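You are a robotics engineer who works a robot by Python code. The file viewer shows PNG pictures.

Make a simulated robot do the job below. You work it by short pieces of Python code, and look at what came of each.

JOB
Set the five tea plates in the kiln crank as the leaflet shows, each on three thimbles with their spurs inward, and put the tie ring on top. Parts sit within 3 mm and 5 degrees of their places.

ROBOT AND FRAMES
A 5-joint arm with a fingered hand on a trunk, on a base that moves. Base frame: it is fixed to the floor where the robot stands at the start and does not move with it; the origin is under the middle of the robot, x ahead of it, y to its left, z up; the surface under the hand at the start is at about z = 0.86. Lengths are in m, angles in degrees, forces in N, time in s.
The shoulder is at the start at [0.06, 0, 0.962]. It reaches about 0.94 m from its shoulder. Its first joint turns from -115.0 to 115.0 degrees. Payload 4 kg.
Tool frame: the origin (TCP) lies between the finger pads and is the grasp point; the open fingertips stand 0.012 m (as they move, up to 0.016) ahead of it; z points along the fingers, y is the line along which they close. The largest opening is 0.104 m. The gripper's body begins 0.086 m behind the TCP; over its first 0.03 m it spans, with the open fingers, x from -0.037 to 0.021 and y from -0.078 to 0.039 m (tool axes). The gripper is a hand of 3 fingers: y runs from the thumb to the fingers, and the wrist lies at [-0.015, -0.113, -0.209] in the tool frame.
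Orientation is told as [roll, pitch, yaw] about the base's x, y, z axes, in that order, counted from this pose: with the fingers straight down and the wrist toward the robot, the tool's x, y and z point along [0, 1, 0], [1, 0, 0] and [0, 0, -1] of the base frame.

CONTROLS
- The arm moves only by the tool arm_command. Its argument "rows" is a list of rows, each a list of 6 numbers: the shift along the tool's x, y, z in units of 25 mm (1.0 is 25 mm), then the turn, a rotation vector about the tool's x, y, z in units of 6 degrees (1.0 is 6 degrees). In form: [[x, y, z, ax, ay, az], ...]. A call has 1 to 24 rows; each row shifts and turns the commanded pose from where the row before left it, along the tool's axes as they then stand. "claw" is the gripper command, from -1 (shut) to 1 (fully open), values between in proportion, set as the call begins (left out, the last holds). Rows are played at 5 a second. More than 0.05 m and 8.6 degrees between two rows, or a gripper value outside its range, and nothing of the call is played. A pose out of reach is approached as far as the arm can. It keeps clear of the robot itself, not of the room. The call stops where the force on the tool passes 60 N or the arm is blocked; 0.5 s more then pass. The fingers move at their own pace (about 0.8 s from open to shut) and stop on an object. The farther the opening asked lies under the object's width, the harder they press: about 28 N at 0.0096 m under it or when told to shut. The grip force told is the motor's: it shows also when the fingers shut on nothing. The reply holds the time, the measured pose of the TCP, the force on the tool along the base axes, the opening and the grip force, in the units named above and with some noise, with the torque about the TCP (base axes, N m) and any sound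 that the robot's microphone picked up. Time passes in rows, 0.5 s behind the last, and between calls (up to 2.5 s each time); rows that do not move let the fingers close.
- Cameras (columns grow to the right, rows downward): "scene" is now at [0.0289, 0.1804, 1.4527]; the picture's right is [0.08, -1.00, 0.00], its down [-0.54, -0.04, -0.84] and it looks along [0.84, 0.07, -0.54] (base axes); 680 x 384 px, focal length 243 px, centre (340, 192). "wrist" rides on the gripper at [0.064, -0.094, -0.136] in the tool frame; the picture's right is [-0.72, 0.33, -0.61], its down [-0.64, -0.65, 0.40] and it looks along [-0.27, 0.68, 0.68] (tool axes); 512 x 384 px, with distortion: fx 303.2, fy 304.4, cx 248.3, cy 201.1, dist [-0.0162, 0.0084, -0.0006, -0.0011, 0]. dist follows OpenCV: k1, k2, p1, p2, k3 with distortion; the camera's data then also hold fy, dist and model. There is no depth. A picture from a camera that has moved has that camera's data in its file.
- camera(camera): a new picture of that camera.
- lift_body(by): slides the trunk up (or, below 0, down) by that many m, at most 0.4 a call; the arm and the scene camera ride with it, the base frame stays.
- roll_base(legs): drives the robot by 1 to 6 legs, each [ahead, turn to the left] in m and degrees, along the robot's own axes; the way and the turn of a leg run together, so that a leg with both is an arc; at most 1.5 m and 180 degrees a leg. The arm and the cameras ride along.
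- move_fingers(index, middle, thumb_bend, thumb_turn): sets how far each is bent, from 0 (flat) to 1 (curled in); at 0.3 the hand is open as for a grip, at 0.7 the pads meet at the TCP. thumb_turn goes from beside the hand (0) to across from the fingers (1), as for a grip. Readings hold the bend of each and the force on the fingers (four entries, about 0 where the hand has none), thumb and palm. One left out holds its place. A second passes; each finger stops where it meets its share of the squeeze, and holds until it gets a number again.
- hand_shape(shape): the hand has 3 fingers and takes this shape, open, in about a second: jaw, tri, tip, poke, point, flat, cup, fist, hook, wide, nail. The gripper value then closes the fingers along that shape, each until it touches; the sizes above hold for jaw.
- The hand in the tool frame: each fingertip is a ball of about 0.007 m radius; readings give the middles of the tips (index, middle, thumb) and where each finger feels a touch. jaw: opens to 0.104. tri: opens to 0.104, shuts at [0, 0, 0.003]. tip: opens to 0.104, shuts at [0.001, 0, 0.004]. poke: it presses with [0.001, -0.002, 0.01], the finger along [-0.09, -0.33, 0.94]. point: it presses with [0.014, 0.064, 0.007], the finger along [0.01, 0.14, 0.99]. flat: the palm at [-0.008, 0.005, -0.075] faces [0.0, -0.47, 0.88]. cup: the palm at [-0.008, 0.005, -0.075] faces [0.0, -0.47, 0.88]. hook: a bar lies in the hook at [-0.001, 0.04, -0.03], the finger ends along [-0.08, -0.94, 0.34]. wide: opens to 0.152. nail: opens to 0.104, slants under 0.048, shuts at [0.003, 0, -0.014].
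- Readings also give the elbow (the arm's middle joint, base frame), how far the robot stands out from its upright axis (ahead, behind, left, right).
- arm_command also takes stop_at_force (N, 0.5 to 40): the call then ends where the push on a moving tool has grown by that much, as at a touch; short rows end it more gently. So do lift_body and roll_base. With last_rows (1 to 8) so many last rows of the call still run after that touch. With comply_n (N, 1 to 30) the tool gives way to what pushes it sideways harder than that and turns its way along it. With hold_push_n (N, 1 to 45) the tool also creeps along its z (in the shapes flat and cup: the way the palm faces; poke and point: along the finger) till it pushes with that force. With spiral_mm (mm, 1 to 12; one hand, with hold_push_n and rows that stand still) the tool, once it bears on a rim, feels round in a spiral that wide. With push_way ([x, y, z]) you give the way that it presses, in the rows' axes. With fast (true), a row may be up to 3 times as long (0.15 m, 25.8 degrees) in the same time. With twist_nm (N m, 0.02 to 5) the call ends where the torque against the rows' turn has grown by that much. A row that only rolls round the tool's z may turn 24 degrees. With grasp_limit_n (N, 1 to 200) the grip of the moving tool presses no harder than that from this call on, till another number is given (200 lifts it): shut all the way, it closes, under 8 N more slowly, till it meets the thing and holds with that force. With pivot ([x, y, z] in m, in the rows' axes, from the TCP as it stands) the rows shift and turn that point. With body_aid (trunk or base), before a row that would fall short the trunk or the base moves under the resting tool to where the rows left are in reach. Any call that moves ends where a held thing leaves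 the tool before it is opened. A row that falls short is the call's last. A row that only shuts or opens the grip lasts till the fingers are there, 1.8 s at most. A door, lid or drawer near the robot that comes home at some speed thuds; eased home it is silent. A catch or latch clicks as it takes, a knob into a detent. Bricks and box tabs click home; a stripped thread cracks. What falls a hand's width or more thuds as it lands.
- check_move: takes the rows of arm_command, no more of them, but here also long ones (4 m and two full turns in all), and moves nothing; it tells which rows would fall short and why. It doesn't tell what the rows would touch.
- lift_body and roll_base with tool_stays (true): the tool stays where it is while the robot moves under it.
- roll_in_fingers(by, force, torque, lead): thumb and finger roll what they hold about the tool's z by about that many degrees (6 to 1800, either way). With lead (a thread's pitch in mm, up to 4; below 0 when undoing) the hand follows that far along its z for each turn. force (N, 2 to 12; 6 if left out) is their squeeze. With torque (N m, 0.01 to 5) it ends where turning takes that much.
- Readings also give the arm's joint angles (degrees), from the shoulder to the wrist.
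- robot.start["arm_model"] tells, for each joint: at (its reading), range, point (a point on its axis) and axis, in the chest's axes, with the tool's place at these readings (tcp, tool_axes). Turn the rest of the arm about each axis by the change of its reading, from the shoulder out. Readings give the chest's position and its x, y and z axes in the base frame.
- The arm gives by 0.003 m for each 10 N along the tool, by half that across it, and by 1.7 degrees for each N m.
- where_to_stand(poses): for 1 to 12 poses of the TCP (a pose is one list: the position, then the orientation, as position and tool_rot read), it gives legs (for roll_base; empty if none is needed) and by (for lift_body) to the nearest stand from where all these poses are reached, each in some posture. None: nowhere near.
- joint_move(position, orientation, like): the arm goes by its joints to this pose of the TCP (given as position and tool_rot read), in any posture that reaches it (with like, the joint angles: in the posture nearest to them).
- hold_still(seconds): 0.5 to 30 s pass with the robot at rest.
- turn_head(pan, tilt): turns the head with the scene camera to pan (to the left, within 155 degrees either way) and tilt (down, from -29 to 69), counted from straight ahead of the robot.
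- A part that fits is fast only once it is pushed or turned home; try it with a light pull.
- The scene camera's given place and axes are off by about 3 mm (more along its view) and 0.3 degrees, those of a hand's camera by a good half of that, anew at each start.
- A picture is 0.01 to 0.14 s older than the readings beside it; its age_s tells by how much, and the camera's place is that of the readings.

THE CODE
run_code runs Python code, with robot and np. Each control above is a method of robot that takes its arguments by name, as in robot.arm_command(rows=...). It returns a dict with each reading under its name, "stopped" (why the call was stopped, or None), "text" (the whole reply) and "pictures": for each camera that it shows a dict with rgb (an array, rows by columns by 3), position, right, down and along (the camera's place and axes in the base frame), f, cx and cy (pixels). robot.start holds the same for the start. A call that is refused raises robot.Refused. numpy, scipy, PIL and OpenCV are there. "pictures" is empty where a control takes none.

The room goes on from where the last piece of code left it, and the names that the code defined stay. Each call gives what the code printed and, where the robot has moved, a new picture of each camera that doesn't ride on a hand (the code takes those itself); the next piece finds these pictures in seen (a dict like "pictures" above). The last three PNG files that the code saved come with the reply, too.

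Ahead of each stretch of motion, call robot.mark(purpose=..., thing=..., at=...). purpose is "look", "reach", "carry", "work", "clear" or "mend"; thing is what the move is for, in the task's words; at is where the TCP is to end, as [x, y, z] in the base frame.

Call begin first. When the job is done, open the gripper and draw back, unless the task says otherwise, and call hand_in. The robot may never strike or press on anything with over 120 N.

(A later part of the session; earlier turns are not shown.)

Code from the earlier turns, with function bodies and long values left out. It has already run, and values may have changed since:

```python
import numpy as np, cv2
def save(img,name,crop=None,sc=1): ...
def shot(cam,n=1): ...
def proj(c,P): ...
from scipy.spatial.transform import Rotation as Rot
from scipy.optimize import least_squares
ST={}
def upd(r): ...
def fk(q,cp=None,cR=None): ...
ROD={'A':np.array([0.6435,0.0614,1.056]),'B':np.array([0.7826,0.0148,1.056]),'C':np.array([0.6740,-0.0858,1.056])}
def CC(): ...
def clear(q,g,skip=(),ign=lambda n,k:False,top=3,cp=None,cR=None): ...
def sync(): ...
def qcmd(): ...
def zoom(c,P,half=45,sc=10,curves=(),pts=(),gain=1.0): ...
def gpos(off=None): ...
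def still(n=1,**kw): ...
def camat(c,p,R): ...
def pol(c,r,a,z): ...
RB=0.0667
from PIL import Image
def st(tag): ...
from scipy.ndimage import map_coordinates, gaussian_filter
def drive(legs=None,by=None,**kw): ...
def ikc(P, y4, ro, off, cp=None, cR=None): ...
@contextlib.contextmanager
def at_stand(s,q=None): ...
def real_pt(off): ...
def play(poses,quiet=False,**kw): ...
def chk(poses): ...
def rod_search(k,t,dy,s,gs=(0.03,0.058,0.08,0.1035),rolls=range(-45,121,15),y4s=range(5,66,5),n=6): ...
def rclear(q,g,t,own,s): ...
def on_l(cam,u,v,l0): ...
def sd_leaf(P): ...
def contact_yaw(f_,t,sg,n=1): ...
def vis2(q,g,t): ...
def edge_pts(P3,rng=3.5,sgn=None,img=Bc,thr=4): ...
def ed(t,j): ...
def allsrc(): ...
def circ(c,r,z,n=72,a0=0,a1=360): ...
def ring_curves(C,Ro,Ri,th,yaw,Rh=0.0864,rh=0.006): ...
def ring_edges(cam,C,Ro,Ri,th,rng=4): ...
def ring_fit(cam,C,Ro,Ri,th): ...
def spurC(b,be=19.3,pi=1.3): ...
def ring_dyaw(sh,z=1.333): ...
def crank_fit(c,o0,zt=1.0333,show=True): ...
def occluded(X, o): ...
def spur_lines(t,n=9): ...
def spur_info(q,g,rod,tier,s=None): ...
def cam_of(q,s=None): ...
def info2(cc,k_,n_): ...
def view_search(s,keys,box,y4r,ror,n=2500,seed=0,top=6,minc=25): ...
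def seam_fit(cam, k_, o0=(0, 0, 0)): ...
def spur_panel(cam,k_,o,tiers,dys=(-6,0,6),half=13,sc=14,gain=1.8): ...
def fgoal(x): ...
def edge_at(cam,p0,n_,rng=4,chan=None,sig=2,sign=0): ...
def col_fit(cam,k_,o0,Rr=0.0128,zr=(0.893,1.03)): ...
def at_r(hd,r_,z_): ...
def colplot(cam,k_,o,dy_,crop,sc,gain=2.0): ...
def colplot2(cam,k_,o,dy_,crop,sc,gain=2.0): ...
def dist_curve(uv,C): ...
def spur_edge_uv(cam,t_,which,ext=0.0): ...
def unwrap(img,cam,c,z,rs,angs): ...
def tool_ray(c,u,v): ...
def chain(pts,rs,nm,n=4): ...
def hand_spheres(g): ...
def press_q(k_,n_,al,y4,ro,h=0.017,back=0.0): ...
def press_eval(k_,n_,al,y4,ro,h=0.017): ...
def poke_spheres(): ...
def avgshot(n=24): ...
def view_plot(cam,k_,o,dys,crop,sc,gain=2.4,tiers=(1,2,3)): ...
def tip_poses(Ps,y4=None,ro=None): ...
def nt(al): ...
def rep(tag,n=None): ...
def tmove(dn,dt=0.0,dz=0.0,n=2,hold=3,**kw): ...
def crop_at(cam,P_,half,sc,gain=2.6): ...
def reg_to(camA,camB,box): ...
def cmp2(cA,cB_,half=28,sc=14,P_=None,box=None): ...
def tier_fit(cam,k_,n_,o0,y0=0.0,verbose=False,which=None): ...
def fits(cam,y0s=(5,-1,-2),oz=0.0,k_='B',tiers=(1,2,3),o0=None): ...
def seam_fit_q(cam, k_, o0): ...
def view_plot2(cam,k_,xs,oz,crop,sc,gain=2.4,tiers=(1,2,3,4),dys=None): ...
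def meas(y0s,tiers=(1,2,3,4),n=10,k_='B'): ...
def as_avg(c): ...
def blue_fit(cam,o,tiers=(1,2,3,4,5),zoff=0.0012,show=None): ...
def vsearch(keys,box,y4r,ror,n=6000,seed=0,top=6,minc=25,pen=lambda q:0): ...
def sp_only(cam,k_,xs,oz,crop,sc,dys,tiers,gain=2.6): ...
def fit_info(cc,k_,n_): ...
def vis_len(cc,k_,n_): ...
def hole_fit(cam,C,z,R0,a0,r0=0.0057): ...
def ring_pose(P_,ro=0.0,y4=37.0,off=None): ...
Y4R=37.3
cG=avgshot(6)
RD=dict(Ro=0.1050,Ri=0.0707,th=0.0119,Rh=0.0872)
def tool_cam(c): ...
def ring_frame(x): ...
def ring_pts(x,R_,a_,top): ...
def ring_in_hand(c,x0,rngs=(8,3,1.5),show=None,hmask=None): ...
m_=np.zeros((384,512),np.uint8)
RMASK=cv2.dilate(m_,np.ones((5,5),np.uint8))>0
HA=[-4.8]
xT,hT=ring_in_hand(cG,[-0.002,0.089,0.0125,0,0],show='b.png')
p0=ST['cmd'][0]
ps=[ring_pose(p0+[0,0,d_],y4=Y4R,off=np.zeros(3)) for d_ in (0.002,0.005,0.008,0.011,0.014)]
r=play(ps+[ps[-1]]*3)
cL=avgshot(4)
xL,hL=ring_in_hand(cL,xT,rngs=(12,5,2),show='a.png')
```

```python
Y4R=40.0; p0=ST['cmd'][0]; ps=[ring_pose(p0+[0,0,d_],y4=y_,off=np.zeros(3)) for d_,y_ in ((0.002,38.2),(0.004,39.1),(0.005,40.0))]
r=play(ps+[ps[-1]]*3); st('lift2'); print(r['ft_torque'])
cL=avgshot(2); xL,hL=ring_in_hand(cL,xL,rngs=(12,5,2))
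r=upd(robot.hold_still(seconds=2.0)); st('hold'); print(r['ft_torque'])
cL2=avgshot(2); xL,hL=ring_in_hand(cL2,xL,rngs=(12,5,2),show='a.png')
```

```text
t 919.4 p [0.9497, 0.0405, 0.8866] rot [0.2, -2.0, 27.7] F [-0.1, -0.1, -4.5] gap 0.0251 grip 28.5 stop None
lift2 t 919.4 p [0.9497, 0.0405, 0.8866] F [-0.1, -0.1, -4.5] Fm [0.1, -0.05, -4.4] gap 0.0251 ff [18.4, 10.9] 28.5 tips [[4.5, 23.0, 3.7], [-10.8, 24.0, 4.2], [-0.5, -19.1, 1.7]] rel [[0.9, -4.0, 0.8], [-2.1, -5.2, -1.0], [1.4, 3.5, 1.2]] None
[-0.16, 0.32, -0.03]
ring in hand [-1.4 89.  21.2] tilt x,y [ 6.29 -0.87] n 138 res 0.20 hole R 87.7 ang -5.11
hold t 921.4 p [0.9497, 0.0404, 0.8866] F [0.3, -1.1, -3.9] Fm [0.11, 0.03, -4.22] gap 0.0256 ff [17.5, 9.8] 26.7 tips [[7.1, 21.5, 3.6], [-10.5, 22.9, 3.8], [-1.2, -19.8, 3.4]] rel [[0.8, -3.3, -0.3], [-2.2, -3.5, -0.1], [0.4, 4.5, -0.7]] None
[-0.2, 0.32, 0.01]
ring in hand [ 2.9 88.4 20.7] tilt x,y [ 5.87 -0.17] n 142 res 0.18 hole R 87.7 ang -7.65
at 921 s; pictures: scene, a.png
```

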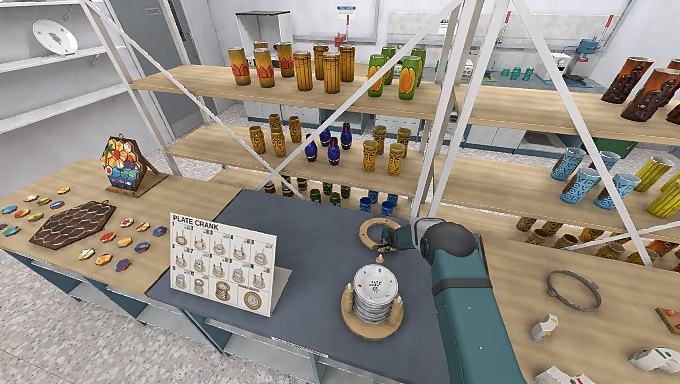

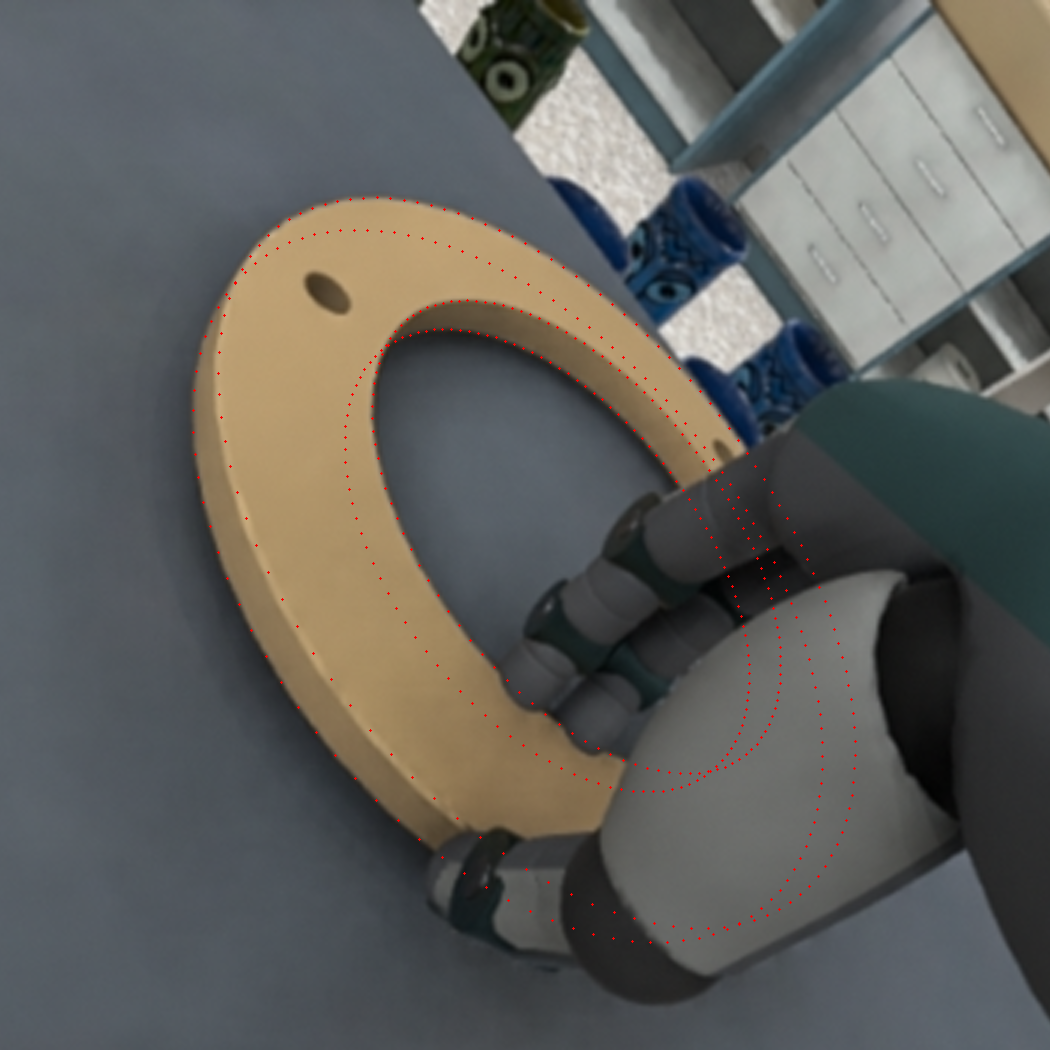

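```python
Y4R=43.6; p0=ST['cmd'][0]; ps=[ring_pose(p0+[0,0,d_],y4=y_,off=np.zeros(3)) for d_,y_ in ((0.0,41.0),(0.0,42.3),(0.0,43.6))]
r=play(ps+[ps[-1]]*2); st('level'); print(r['ft_torque'])
for i in range(3):
    cL2=avgshot(2); xL,hL=ring_in_hand(cL2,xL,rngs=(12,5,2)); HA[0]=hL[1]
    if i<2: r=upd(robot.hold_still(seconds=1.0)); st('hold')
```

```text
t 922.6 p [0.9496, 0.0402, 0.8865] rot [0.1, -5.7, 27.7] F [1.7, 0.8, -4.1] gap 0.0257 grip 28.0 stop None
level t 922.6 p [0.9496, 0.0402, 0.8865] F [1.7, 0.8, -4.1] Fm [0.1, 0.15, -3.89] gap 0.0257 ff [17.5, 9.6] 26.8 tips [[7.1, 21.5, 3.6], [-10.5, 22.9, 3.8], [-0.2, -20.3, 2.6]] rel [[-0.5, -3.7, 0.4], [-2.0, -3.6, 0.3], [0.1, 5.0, 0.3]] None
[-0.18, 0.3, 0.01]
ring in hand [ 1.8 88.4 21. ] tilt x,y [ 5.97 -0.02] n 138 res 0.24 hole R 87.8 ang -6.70
hold t 923.6 p [0.9494, 0.0402, 0.8863] F [-0.1, 0.7, -4.2] Fm [-0.03, 0.04, -4.17] gap 0.0256 ff [18.0, 8.9] 26.7 tips [[7.1, 21.5, 3.6], [-9.8, 22.0, 4.0], [2.7, -20.3, 3.6]] rel [[-0.3, -4.1, 0.3], [-1.1, -4.4, -0.8], [-0.5, 4.5, -0.9]] None
ring in hand [-2.7 88.  20.5] tilt x,y [5.68 0.37] n 137 res 0.06 hole R 87.7 ang -2.88
hold t 924.6 p [0.9494, 0.0403, 0.8863] F [0.2, 0.4, -4.1] Fm [0.11, -0.16, -4.42] gap 0.0254 ff [17.5, 9.6] 26.8 tips [[7.1, 21.5, 3.6], [-9.8, 22.0, 4.0], [2.0, -19.6, 2.8]] rel [[-0.3, -2.9, 0.1], [-1.4, -4.1, 0.2], [0.1, 3.8, 0.1]] None
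ring in hand [-1.6 88.1 20.2] tilt x,y [5.41 0.15] n 134 res 0.03 hole R 87.7 ang -3.81
at 925 s; pictures: scene
```

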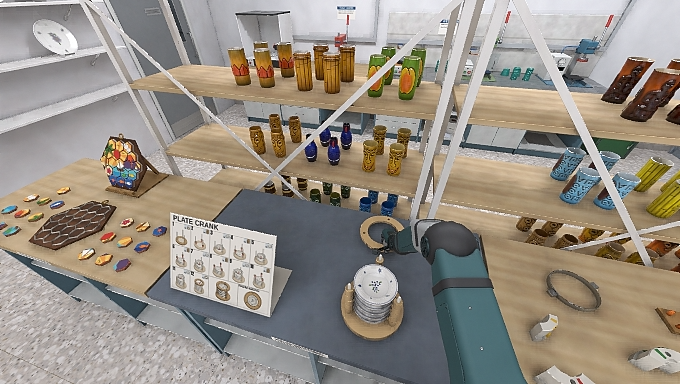

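```python
print(clear(qcmd(),0.034,skip=('ring','table'),top=3)); print(ST['cmd'][0],np.degrees(np.arctan2(ST['cmd'][1][1,1],ST['cmd'][1][0,1])))
OFH=np.array([-0.0006,0.0885,0.0205])
for back in (0,0.015,0.022,0.03):
    for dz in (0.19,0.21):
        s_=(ST['cp']+[0,0,dz]-back*ST['cR'][:,0],ST['cR'])
        with at_stand(s_):
            o_=[]
            for z_ in (1.033,1.075):
                q=ikc(np.r_[CC()[:2],z_],43.6,0,OFH)
                o_.append(None if q is None else (q.round(0).tolist(),round(float(np.degrees(np.arctan2(fk(q)[1][1,1],fk(q)[1][0,1]))),2),clear(q,0.034,skip=('ring',),top=1)))
            print(back,dz,o_)
cS=shot('scene',6); Image.fromarray(zoom(cS,np.r_[ROD['B'][:2],1.0][None],40,12,gain=1.2)).save('a.png')
```

```text
[(10.6, 'th14', 'cam'), (16.8, 'th10', 'cam'), (19.6, 'rodB', 'cam')]
[0.94968602 0.04144005 0.89127729] 28.02833199353298
0 0.19 [([-33.0, 60.0, 140.0, -64.0, 0.0], 38.41, [(11.8, 'pl1', 'm0')]), ([-33.0, 51.0, 145.0, -60.0, 0.0], 38.41, [(36.3, 'rodC', 'm0')])]
0 0.21 [([-33.0, 64.0, 137.0, -65.0, 0.0], 38.41, [(11.8, 'pl1', 'm0')]), ([-33.0, 56.0, 143.0, -62.0, 0.0], 38.41, [(36.3, 'rodC', 'm0')])]
0.015 0.19 [([-32.0, 60.0, 138.0, -61.0, 0.0], 37.42, [(11.8, 'pl1', 'm0')]), ([-32.0, 51.0, 143.0, -57.0, 0.0], 37.42, [(37.1, 'rodC', 'm0')])]
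0.015 0.21 [([-32.0, 64.0, 136.0, -63.0, 0.0], 37.42, [(11.8, 'pl1', 'm0')]), ([-32.0, 55.0, 141.0, -60.0, 0.0], 37.42, [(37.1, 'rodC', 'm0')])]
0.022 0.19 [([-31.0, 59.0, 138.0, -60.0, 0.0], 36.97, [(11.8, 'pl1', 'm0')]), ([-31.0, 51.0, 142.0, -56.0, 0.0], 36.97, [(37.5, 'rodC', 'm0')])]
0.022 0.21 [([-31.0, 63.0, 135.0, -62.0, 0.0], 36.97, [(11.8, 'pl1', 'm0')]), ([-31.0, 55.0, 140.0, -58.0, 0.0], 36.97, [(37.5, 'rodC', 'm0')])]
0.03 0.19 [([-31.0, 59.0, 137.0, -59.0, 0.0], 36.47, [(11.8, 'pl1', 'm0')]), ([-31.0, 50.0, 141.0, -55.0, 0.0], 36.47, [(37.9, 'rodC', 'm0')])]
0.03 0.21 [([-31.0, 63.0, 134.0, -61.0, 0.0], 36.47, [(11.8, 'pl1', 'm0')]), ([-31.0, 55.0, 139.0, -57.0, 0.0], 36.47, [(37.9, 'rodC', 'm0')])]
at 925 s; pictures: a.png
```

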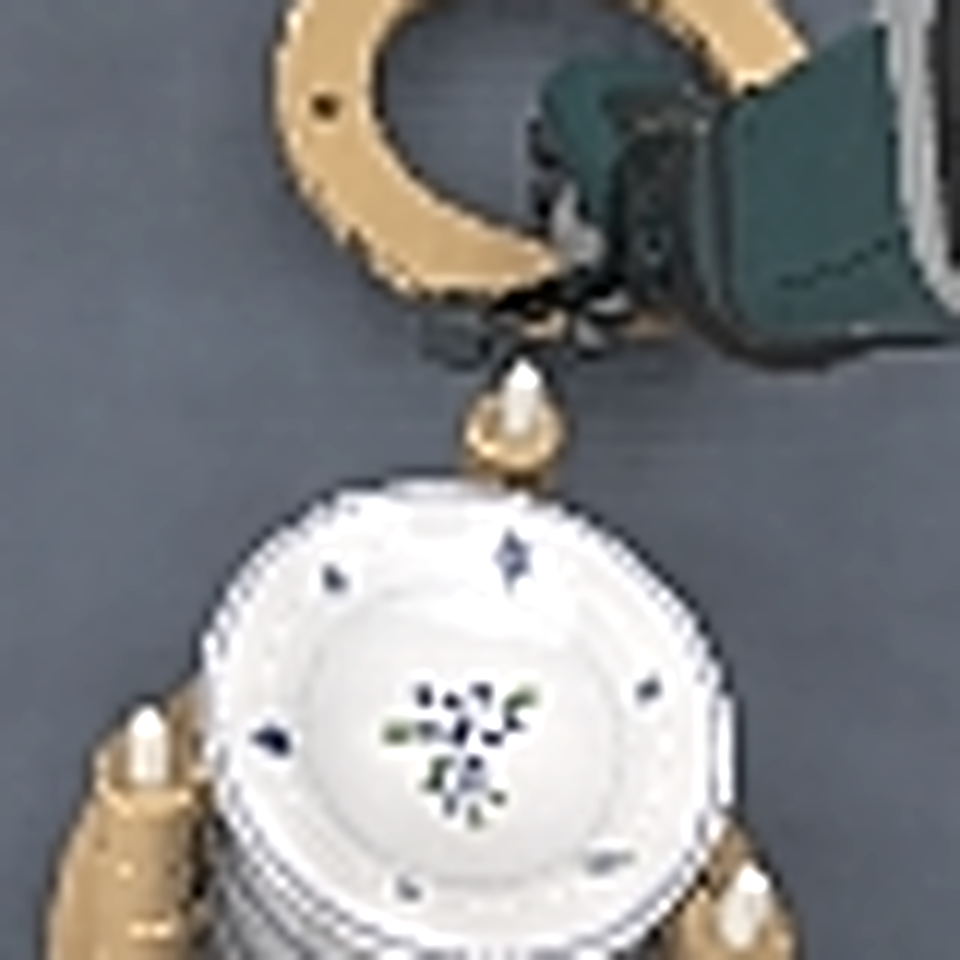

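```python
robot.mark(purpose="carry",thing="tie ring",at=[0.63,-0.055,1.054])
r=drive(by=0.21,stop_at_force=8); st('raised'); print(r['trunk travel left (down, up)'])
cL2=avgshot(3); xL,hL=ring_in_hand(cL2,xL,rngs=(14,5,2),show='a.png'); HA[0]=hL[1]
```

```text
base [0.2919, -0.2954, 5.8] shoulder [ 0.286 -0.358  1.466] dev [ 1.4 -1.3 -1.5] None
raised t 938.2 p [0.9511, 0.041, 1.098] F [-1.7, 0.6, -4.7] Fm None gap 0.0263 ff [18.4, 9.4] 27.3 tips [[5.1, 22.2, 3.7], [-11.3, 21.7, 3.4], [1.1, -19.9, 3.1]] rel [[1.5, -4.0, 0.1], [-1.8, -3.5, -0.6], [0.3, 3.7, 1.4]] None
[-0.981, 0.009]
ring in hand [-2.3 88.  20.9] tilt x,y [ 6.1  -1.44] n 48 res 0.19 hole R 87.6 ang -4.25
at 938 s; pictures: scene, a.png
```

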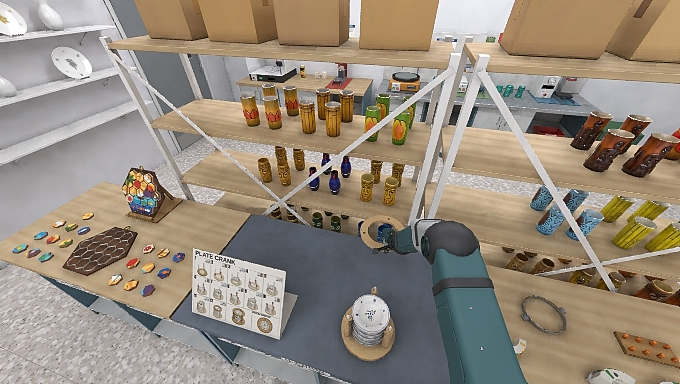

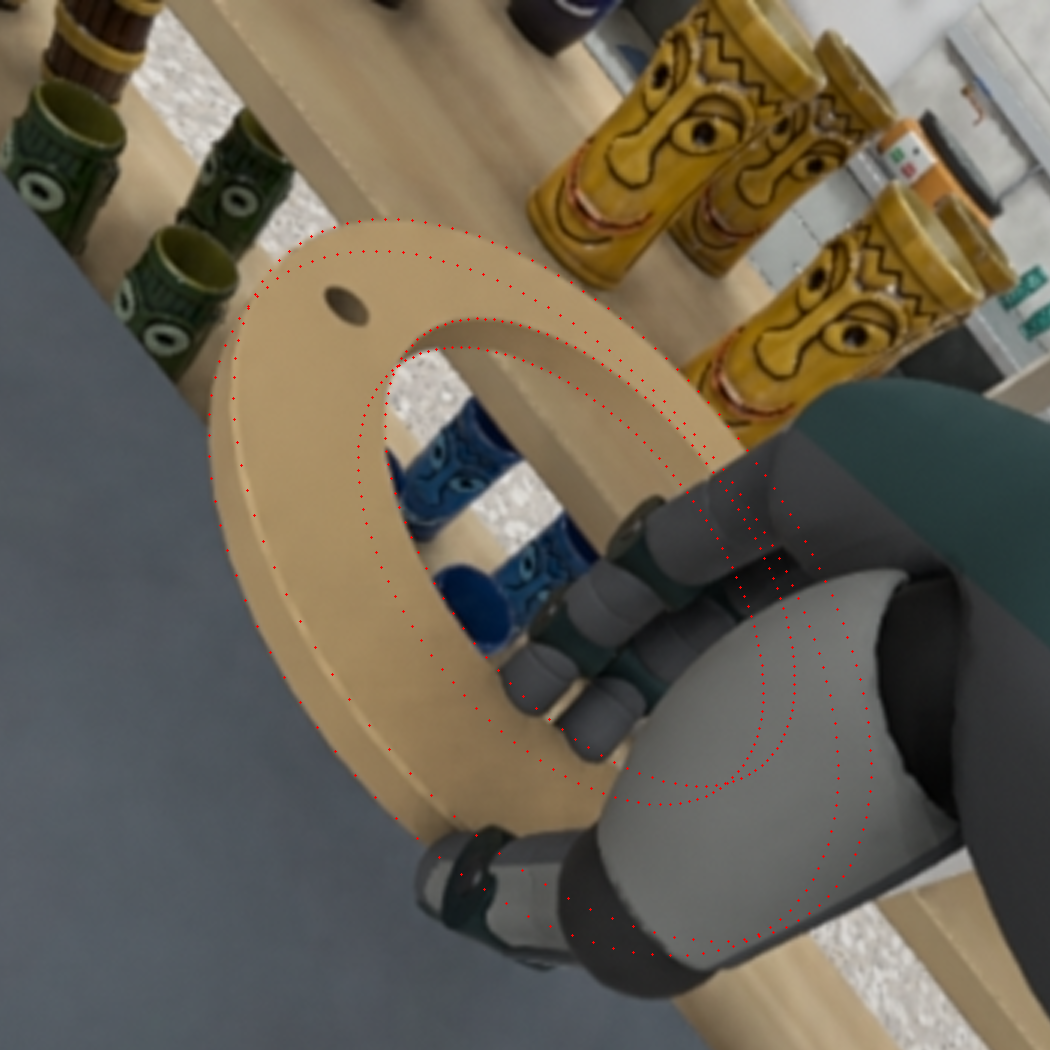

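```python
r=drive([[-0.022,0]]); st('backed')
def ring_world(x): return real_pt(x[:3])
Pc=gpos(OFH); sag=Pc-real_pt(OFH); print(Pc,sag*1e3)
Pt=np.r_[CC()[:2],1.072+sag[2]]; qT=ikc(Pt,Y4R,0,OFH); print(qT.round(1),np.degrees(np.arctan2(fk(qT)[1][1,1],fk(qT)[1][0,1])))
n=16; ss=(1-np.cos(np.linspace(0,np.pi,n+1)[1:]))/2
ps=[ring_pose(np.r_[(Pc*(1-s)+Pt*s)[:2],Pc[2]+(Pt[2]-Pc[2])*max(0,(s-0.6)/0.4)],y4=Y4R,off=OFH) for s in ss]
print([clear(ikc(p_[0],Y4R,0,np.zeros(3)),0.034,skip=('ring',),top=1)[0] for p_ in ps[::2]]); print(chk(ps))
```

```text
base [0.2705, -0.302, 5.7] shoulder [ 0.266 -0.356  1.464] dev [ 1.3 -1.7 -0.4] None
backed t 939.6 p [0.9299, 0.0388, 1.0971] F [0.0, -0.3, -4.2] Fm None gap 0.0263 ff [18.8, 9.6] 27.6 tips [[5.1, 20.8, 3.1], [-11.3, 21.7, 3.4], [1.1, -19.9, 3.1]] rel [[0.4, -3.2, 1.0], [-2.4, -3.3, 0.7], [-1.5, 3.4, 0.4]] None
[1.00851375 0.08234165 1.08719905] [-1.44085887  2.06846653  1.23882432]
[-31.2  54.5 140.5 -58.5   0. ] 36.91042966433251
[(112.2, 'rodB', 't1'), (91.7, 'rodB', 't1'), (56.0, 'rodB', 't0'), (35.0, 'rodB', 't0'), (37.2, 'rodB', 'i0'), (36.3, 'rodC', 't0'), (41.0, 'rodC', 'm0'), (36.4, 'rodC', 'm0')]
every row is in reach
fingertips at the last pose, as now bent (base frame): [[0.64, -0.038, 1.086], [0.65, -0.05, 1.087], [0.61, -0.065, 1.083]]
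at 940 s; pictures: scene
```

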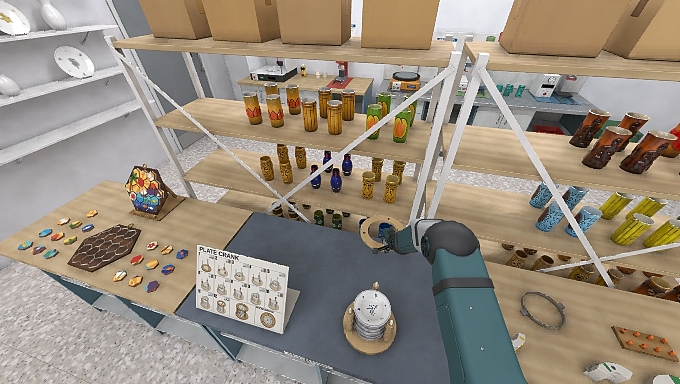

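```python
r=play(ps+[ps[-1]]); st('over')
cO=avgshot(3); save(cO['rgb'],'a.png',sc=2); cS=shot('scene',3); Image.fromarray(zoom(cS,np.r_[CC()[:2],1.06][None],44,12,gain=1.1)).save('b.png')
```

```text
t 943.1 p [0.6254, -0.0548, 1.0882] rot [0.2, -6.0, 36.6] F [-0.4, -0.4, -3.9] gap 0.0262 grip 28.1 stop None
over t 943.1 p [0.6254, -0.0548, 1.0882] F [-0.4, -0.4, -3.9] Fm None gap 0.0262 ff [18.9, 9.5] 27.7 tips [[5.1, 20.8, 3.1], [-11.6, 22.5, 3.3], [0.0, -20.5, 3.4]] rel [[0.8, -2.5, -0.5], [-1.1, -4.8, 0.2], [0.7, 4.3, 0.3]] None
at 943 s; pictures: scene, a.png, b.png
```

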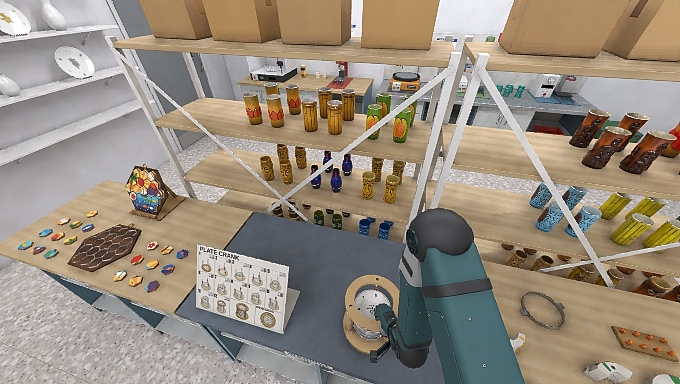

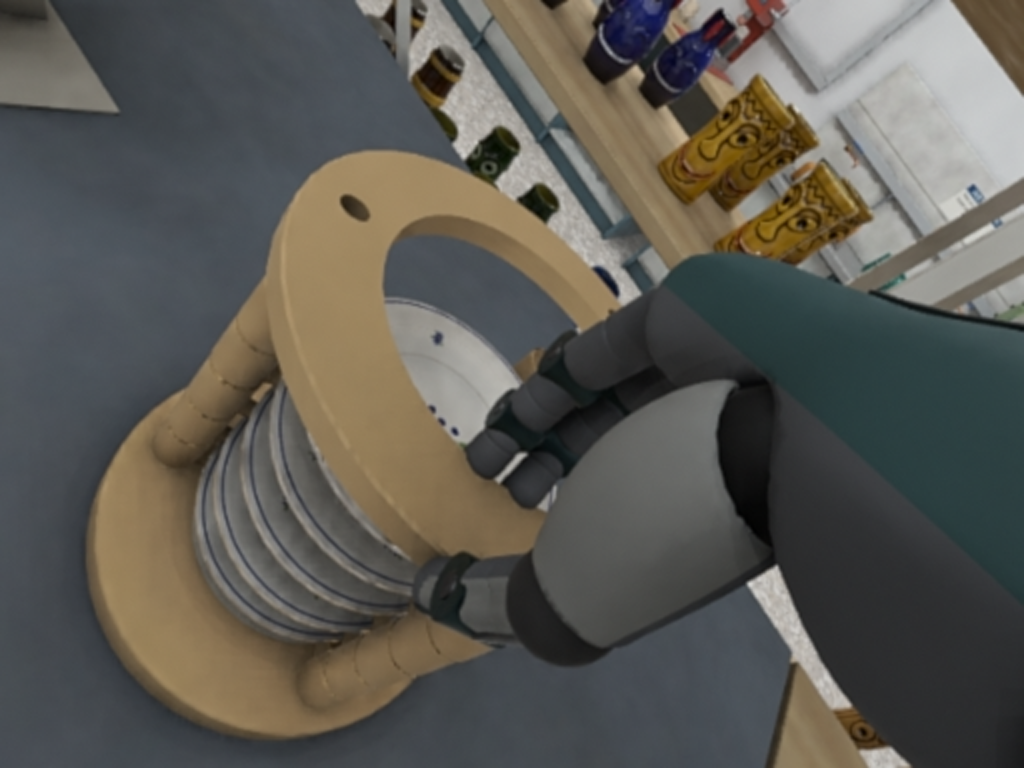

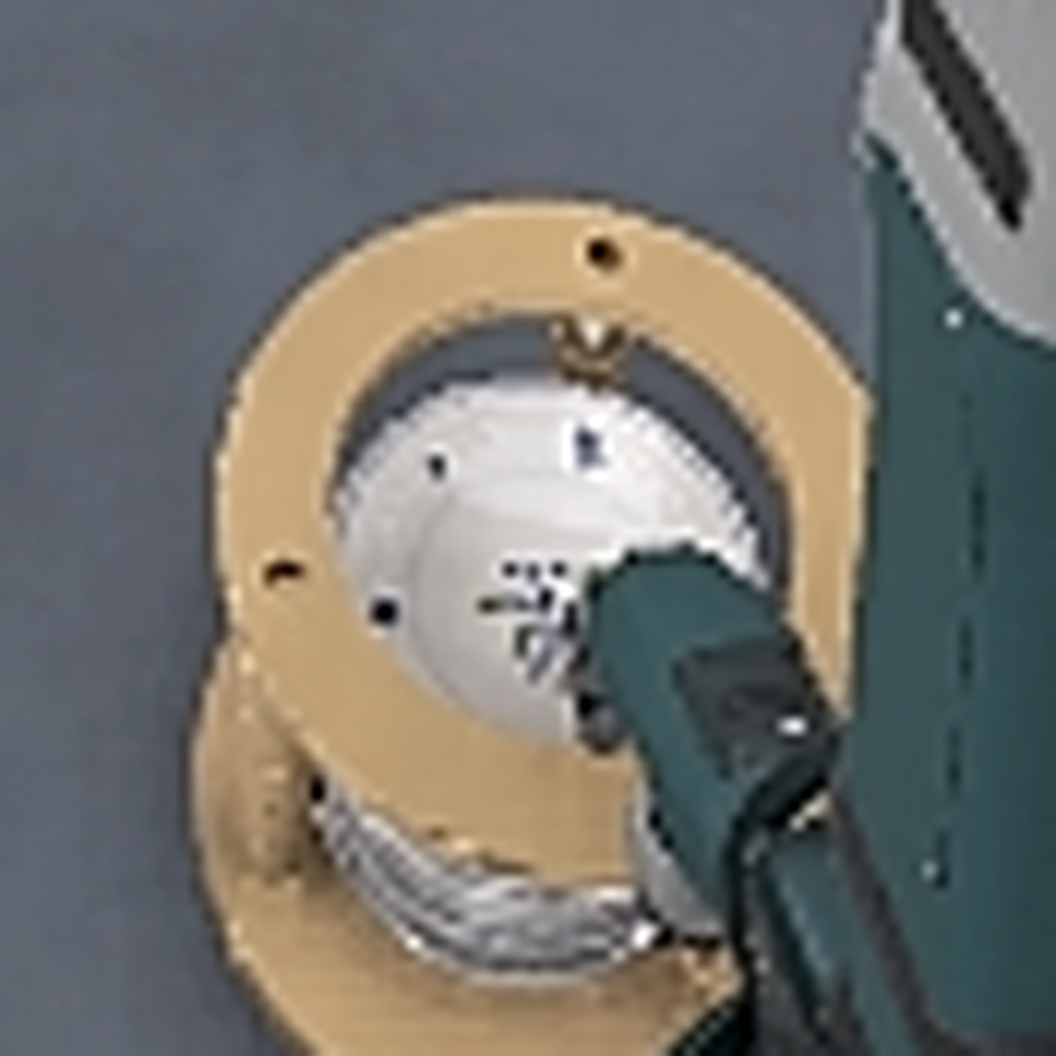

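```python
PLO={1:(-0.0001,0.0015),2:(-0.0018,0.0001),3:(-0.0002,0.0001),4:(0.0005,0.0003),5:(0.0004,0.0002)}
def ring_mask(c,x):
    cam=tool_cam(c); m=np.zeros((384,512),np.uint8); a_=np.arange(0,361,6)
    for top in (0,1):
        O=proj(cam,ring_pts(x,RD['Ro'],a_,top)); I=proj(cam,ring_pts(x,RD['Ri'],a_,top))
        for i in range(len(a_)-1): cv2.fillConvexPoly(m,np.round([O[i],O[i+1],I[i+1],I[i]]).astype(np.int32),1)
    return (cv2.dilate(m,np.ones((7,7),np.uint8))>0)|RMASK
def crank_pose(c,x_ring,y0=np.zeros(6),show=None,rngs=(5,2)):
    cam=camat(c,*c['tool']); A=c['avg']; Lum=A.mean(2); Rm=A[...,0]-A[...,2]; Bl=np.log(A[...,0]+5)-0.6*np.log(A[...,2]+5); M=ring_mask(c,x_ring); cpos=np.array(cam['position']); C0=np.r_[CC()[:2],1.045]; y=np.array(y0,float)
    def T(y,P): return C0+y[:3]+(np.atleast_2d(P)-C0)@Rot.from_rotvec(np.radians(y[3:])).as_matrix().T
    cand=[]
    for n_ in range(1,6):
        z_=0.9037+0.03*(n_-1); c_=CC()[:2]+PLO[n_]; aa=np.arange(0,360,4); P=np.array([pol(c_,RB,a_,z_) for a_ in aa]); oc=occluded(P+[0,0,0.002],cpos)|occluded(np.array([pol(c_,RB-0.002,a_,z_+0.002) for a_ in aa]),cpos)
        cand+=[('bl%d'%n_,P[i],pol(c_,RB,aa[i]+1,z_),None) for i in range(len(aa)) if not oc[i]]
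    for k_ in 'AC':
        v_=cpos-ROD[k_]; az=np.degrees(np.arctan2(v_[1],v_[0])); al=np.degrees(np.arccos(0.013/np.hypot(*v_[:2])))
        for n_ in range(1,5): cand+=[('seam'+k_,pol(ROD[k_],0.0129,a_,0.8836+0.03*n_),pol(ROD[k_],0.0129,a_+2,0.8836+0.03*n_),None) for a_ in np.arange(az-60,az+61,10)]
        for sg in (1,-1): cand+=[('sil'+k_,pol(ROD[k_],0.013,az+sg*al,z_),pol(ROD[k_],0.013,az+sg*al,z_+0.001),np.r_[ROD[k_][:2],z_]) for z_ in np.arange(0.9,1.031,0.003)]
    P0=np.array([a[1] for a in cand]); P1=np.array([a[2] for a in cand])
    for rng in rngs:
        U0=proj(cam,T(y,P0)); U1=proj(cam,T(y,P1)); obs=[]
        for i,(kd,_,_,Pin) in enumerate(cand):
            p0=U0[i]
            if not(9<p0[0]<503 and 9<p0[1]<375) or M[int(p0[1]),int(p0[0])]: continue
            tt=U1[i]-p0; nn=np.array([tt[1],-tt[0]])/np.linalg.norm(tt); ss=np.arange(-rng-1.5,rng+1.5,0.125); X=p0+ss[:,None]*nn
            if kd[:3]=='sil':
                if nn@(p0-proj(cam,T(y,Pin))[0])<0: nn=-nn
                e_=edge_at(cam,p0,nn,rng,Rm,sign=-1)
                if e_ is not None and e_[1]>10: obs.append((i,nn,e_[0]))
            else:
                v=gaussian_filter(map_coordinates(Bl if kd[:2]=='bl' else Lum,X.T[::-1],order=1),4); d2=np.gradient(np.gradient(v))*64; j=np.argmax(d2[8:-8])+8
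                if d2[j]>(0.03 if kd[:2]=='bl' else 2.5): obs.append((i,nn,X[j]))
        I=[o[0] for o in obs]; NN=np.array([o[1] for o in obs]); XX=np.array([o[2] for o in obs])
        sol=least_squares(lambda y:np.r_[((proj(cam,T(y,P0[I]))-XX)*NN).sum(1),y[3:]*2.0],y,loss='cauchy',f_scale=0.5,x_scale=[1e-3]*3+[0.3]*3); y=sol.x
    if show:
        print({kd:(sum(1 for i in I if cand[i][0]==kd),round(float(np.median([r_ for r_,i in zip(sol.fun,I) if cand[i][0]==kd] or [0])),2)) for kd in sorted(set(a[0] for a in cand))})
        im=cv2.resize(np.clip(A*1.4,0,255).astype(np.uint8),None,fx=4,fy=4,interpolation=cv2.INTER_CUBIC)
        for u,v in proj(cam,T(y,P0[I])): cv2.circle(im,(int((u+.5)*4),int((v+.5)*4)),1,(255,0,0),-1)
        Image.fromarray(im[250:,150:1350]).save(show)
    return y,{k:T(y,np.r_[ROD[k][:2],1.057])[0] for k in 'ABC'},np.median(np.abs(sol.fun))
YC=[np.zeros(6)]
def holes_vs_rods(n=1,show=None):
    global xL,hL
    c=avgshot(n); xL,hL=ring_in_hand(c,xL,rngs=(14,5,2)); HA[0]=hL[1]; y,rods,md=crank_pose(c,xL,YC[0],show); YC[0]=y; p,R=c['tool']; out={}
    for k_,da in (('A',0),('B',120),('C',240)):
        H=p+R@ring_pts(xL,hL[0]-0.0005,hL[1]+da,0)[0]; d_=H-rods[k_]; out[k_]=np.array([d_@R[:,0],d_@(R[:,1]*[1,1,0]),d_[2]])
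    print('  crank',(y[:3]*1e3).round(1),y[3:].round(2),'res %.2f'%md,' hole-rod (left,far,up) mm:',{k:(v*1e3).round(1).tolist() for k,v in out.items()}); return out,c
hv,c=holes_vs_rods(2,'a.png')
```

```text
ring in hand [-0.4 88.2 24.7] tilt x,y [ 7.58 -1.2 ] n 130 res 0.19 hole R 87.6 ang -5.62
{'bl1': (29, 0.01), 'bl2': (31, -0.0), 'bl3': (30, -0.02), 'bl4': (23, 0.02), 'bl5': (17, 1.81), 'seamA': (45, 0.07), 'seamC': (34, 0.08), 'silA': (34, -0.14), 'silC': (9, 0.59)}
  crank [-2.2 -1.   2.8] [ 0.17 -0.01  0.21] res 0.24  hole-rod (left,far,up) mm: {'A': [0.2, 0.6, 11.6], 'B': [-0.8, 1.9, 11.4], 'C': [-0.8, 0.8, 16.1]}
at 943 s; pictures: a.png
```

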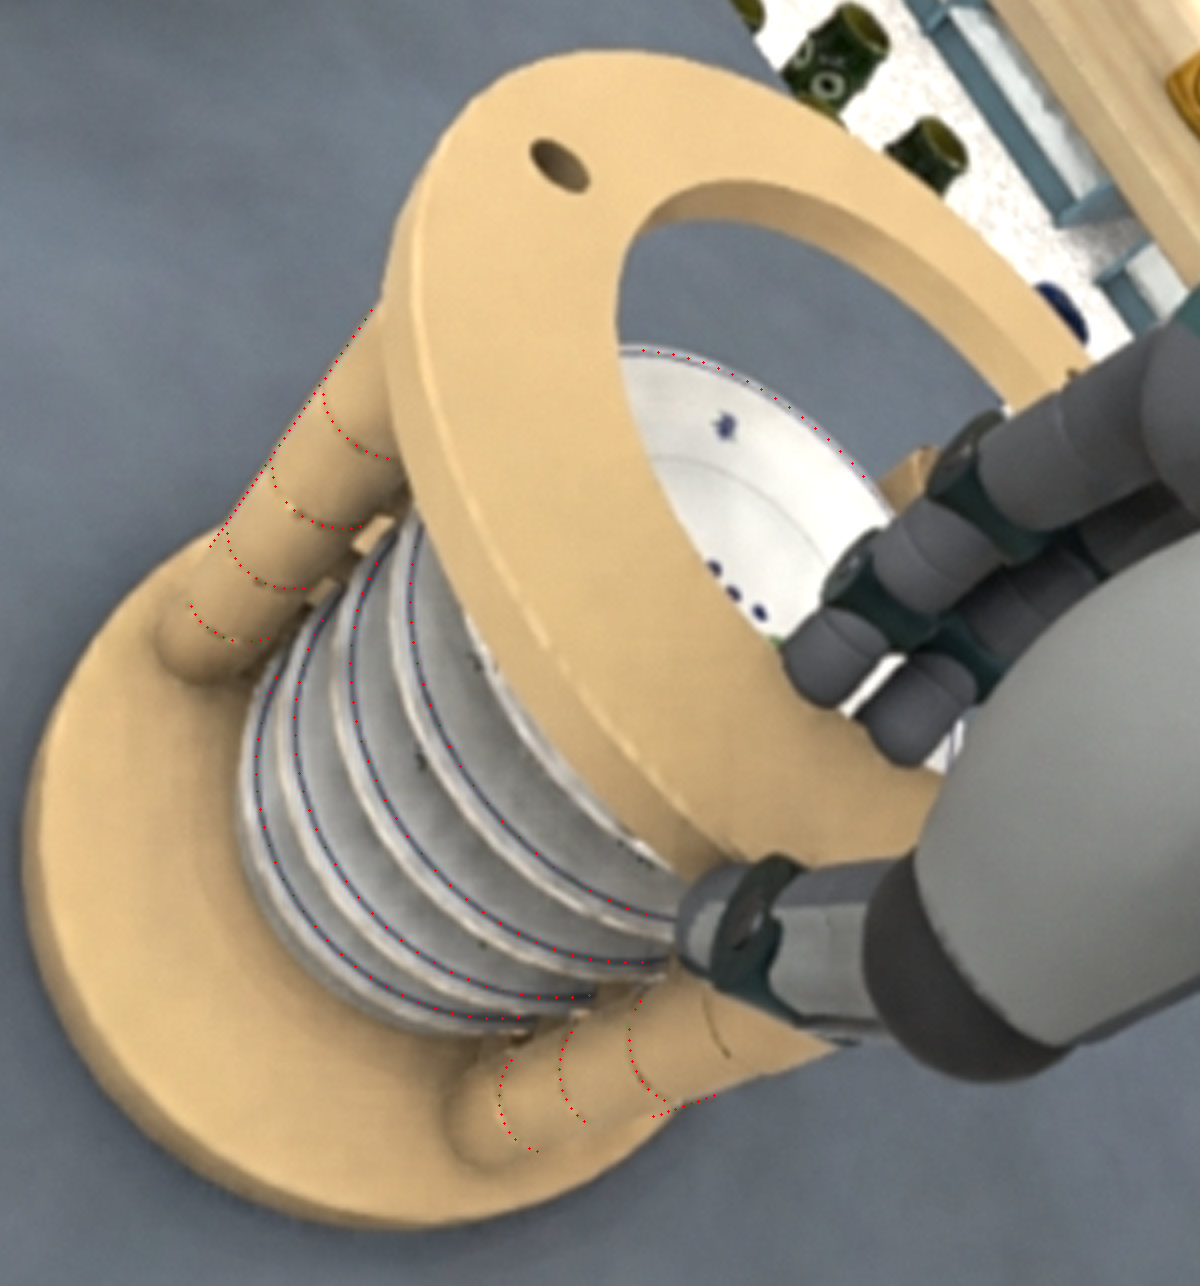

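```python
def rmove(dx,dy,dzs,y4=None,**kw):
    p0,R0=ST['cmd']; lat=R0[:,0]*dx+R0[:,1]*[1,1,0]*dy; P0=gpos(OFH)
    return play([ring_pose(P0+lat*min(1,(i+1)/2)-[0,0,d_],y4=Y4R if y4 is None else y4,off=OFH) for i,d_ in enumerate(dzs)],quiet=True,**kw)
hv,c=holes_vs_rods(1); m_=(hv['A']+hv['B']+hv['C'])/3
if np.abs(m_[:2]).max()<0.004 and min(v[2] for v in hv.values())>0.005:
    r=rmove(-m_[0],-m_[1],[0.002,0.005,0.008,0.011,0.014,0.017,0.020],stop_at_force=3.0); st('thread')
    hv,c=holes_vs_rods(1); save(c['rgb'],'a.png',sc=2)
```

```text
ring in hand [-0.4 88.3 24.8] tilt x,y [ 7.54 -1.19] n 130 res 0.17 hole R 87.6 ang -5.60
  crank [-2.2 -0.9  2.7] [ 0.15 -0.01  0.19] res 0.24  hole-rod (left,far,up) mm: {'A': [0.3, 0.7, 11.6], 'B': [-0.9, 2.0, 11.5], 'C': [-0.8, 0.8, 16.0]}
thread t 945.5 p [0.6262, -0.0553, 1.0697] F [1.6, 1.7, -4.5] Fm None gap 0.0261 ff [21.0, 9.5] 27.0 tips [[6.2, 21.1, 3.4], [-10.7, 22.3, 3.3], [0.6, -20.8, 3.0]] rel [[1.0, -3.3, 1.1], [-2.6, -4.6, 0.2], [-0.7, 4.5, 1.1]] stopped in row 7: the force on the tool changed by as much as was asked; the commanded pose now lies on the row's line, as far along as the tool got
ring in hand [-1.4 88.4 23. ] tilt x,y [ 6.4  -0.71] n 124 res 0.23 hole R 87.6 ang -4.41
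  crank [-1.  -1.3  3.8] [ 0.29 -0.16  0.32] res 0.20  hole-rod (left,far,up) mm: {'A': [-0.4, 2.3, -5.0], 'B': [-3.5, 0.9, -4.4], 'C': [-0.1, -0.7, -3.3]}
at 946 s; pictures: scene, a.png
```

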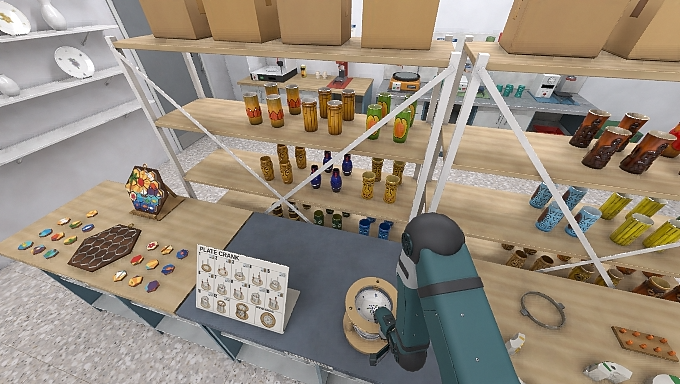

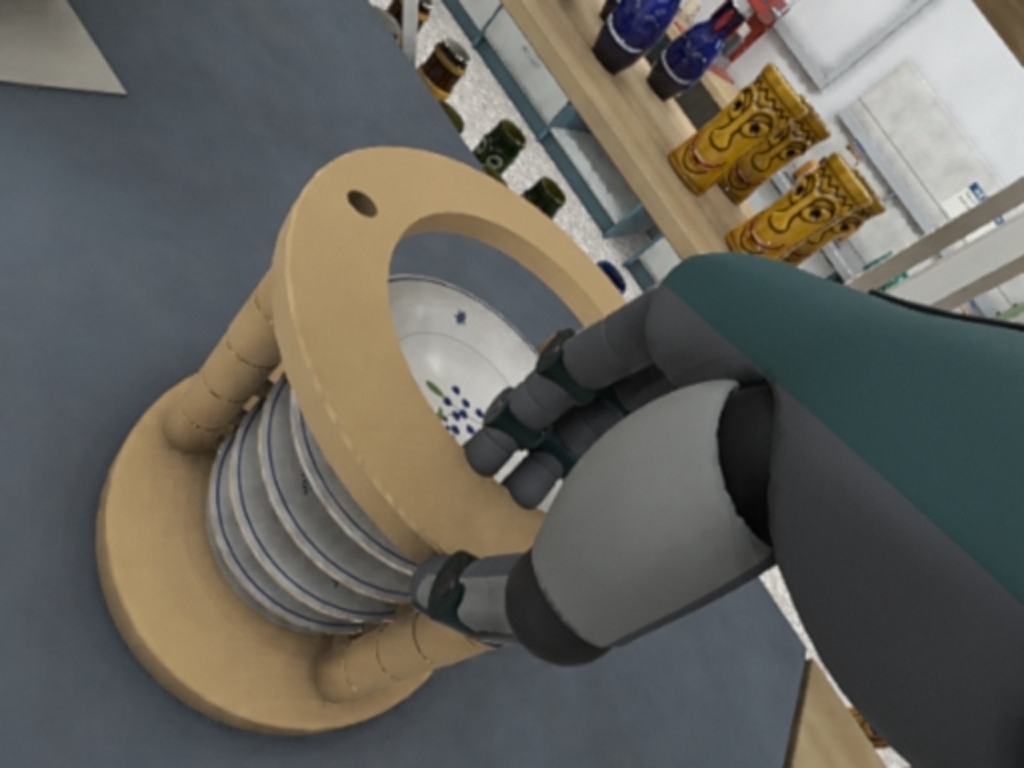

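```python
def ft(tag):
    r=ST['r']; F=np.array(r.get('mean force') or r['wrist_force']); R=ST['R']; print(tag,'F left %.1f far %.1f up %.1f'%(F@R[:,0],F@R[:,1],F[2]),'tq',(R.T@np.array(r['ft_torque'])).round(2),'z',r['position'][2],'ff',r['finger forces'],r['stopped']); return np.array([F@R[:,0],F@R[:,1],F[2]])
r=rmove(0.0008,0.0005,[0.001,0.0025,0.004,0.005,0.005,0.005],stop_at_force=5.0); F_=ft('down')
hv,c=holes_vs_rods(1); cS=shot('scene',3); Image.fromarray(zoom(cS,np.r_[CC()[:2],1.05][None],36,14,gain=1.1)).save('b.png'); save(c['rgb'],'a.png',crop=(100,50,340,300),sc=4)
```

```text
down F left -1.6 far 2.6 up 0.4 tq [0.15 0.01 0.07] z 1.0649 ff [21.1, 10.3, 0.0, 0.0, 27.0, 0.0] None
ring in hand [-0.7 88.6 21.5] tilt x,y [ 5.48 -0.59] n 131 res 0.03 hole R 87.6 ang -4.93
  crank [-2.3 -0.5  1.8] [ 0.2  -0.14  0.16] res 0.25  hole-rod (left,far,up) mm: {'A': [0.4, 2.4, -5.9], 'B': [-1.8, 2.2, -3.9], 'C': [0.0, 0.8, -5.9]}
at 947 s; pictures: scene, b.png, a.png
```

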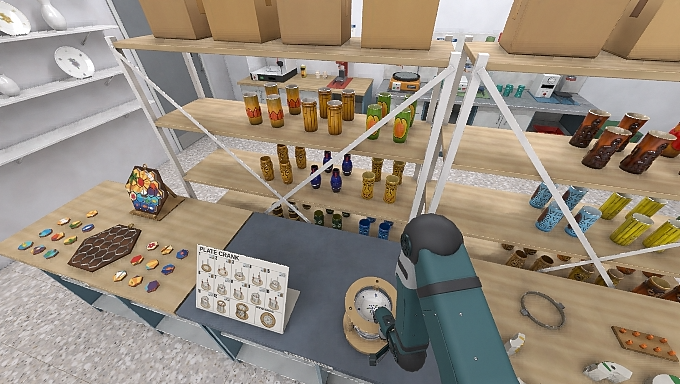

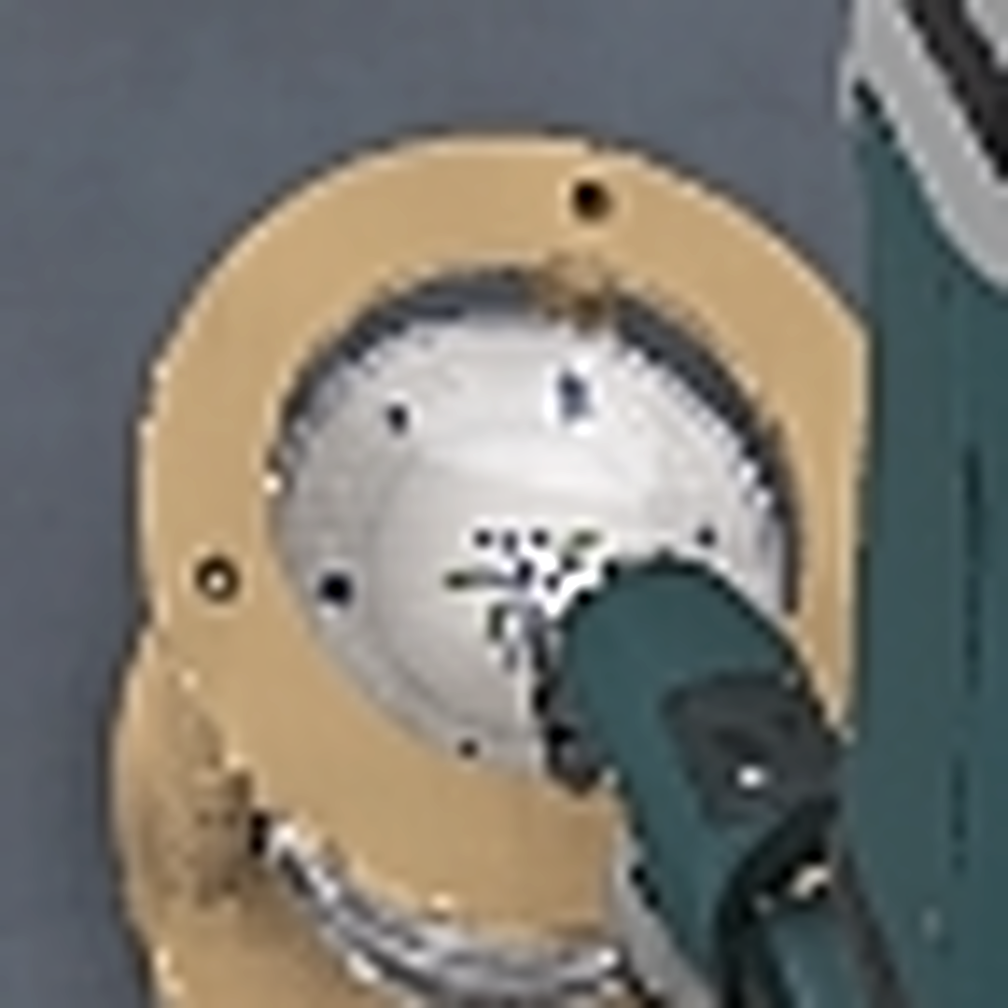

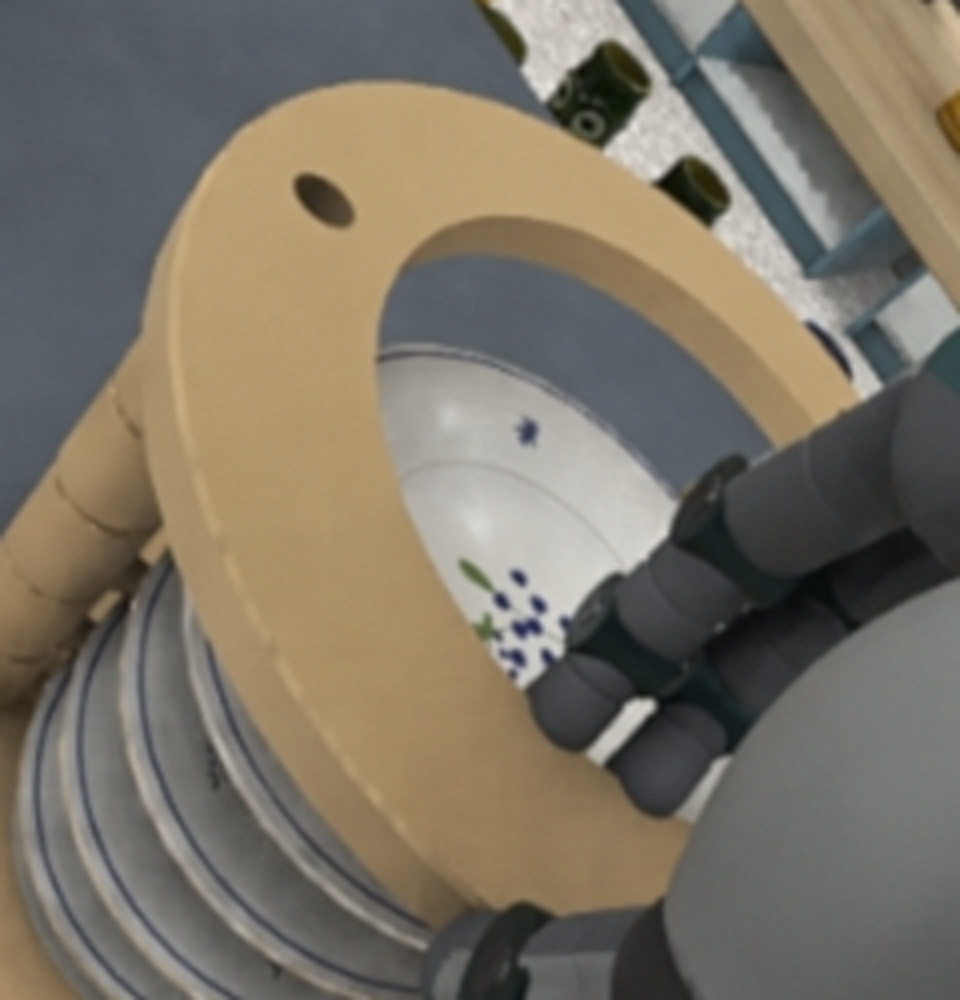

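```python
r=rmove(-0.0007,0.0011,[0.0,0.0,0.001,0.002,0.002,0.002],stop_at_force=6.0); F_=ft('ease')
hv,c=holes_vs_rods(1)
```

```text
ease F left 0.2 far 2.4 up -3.2 tq [ 0.17 -0.04  0.05] z 1.0614 ff [20.8, 10.5, 0.1, 0.0, 27.0, 0.0] None
ring in hand [-0.9 88.1 21.9] tilt x,y [ 5.91 -2.84] n 126 res 0.19 hole R 87.7 ang -5.13
  crank [-0.7 -0.2  1.4] [ 0.15 -0.06  0.24] res 0.22  hole-rod (left,far,up) mm: {'A': [-0.0, 2.7, -13.0], 'B': [-1.8, 2.9, -6.8], 'C': [-0.5, 1.5, -7.1]}
at 948 s; pictures: scene
```

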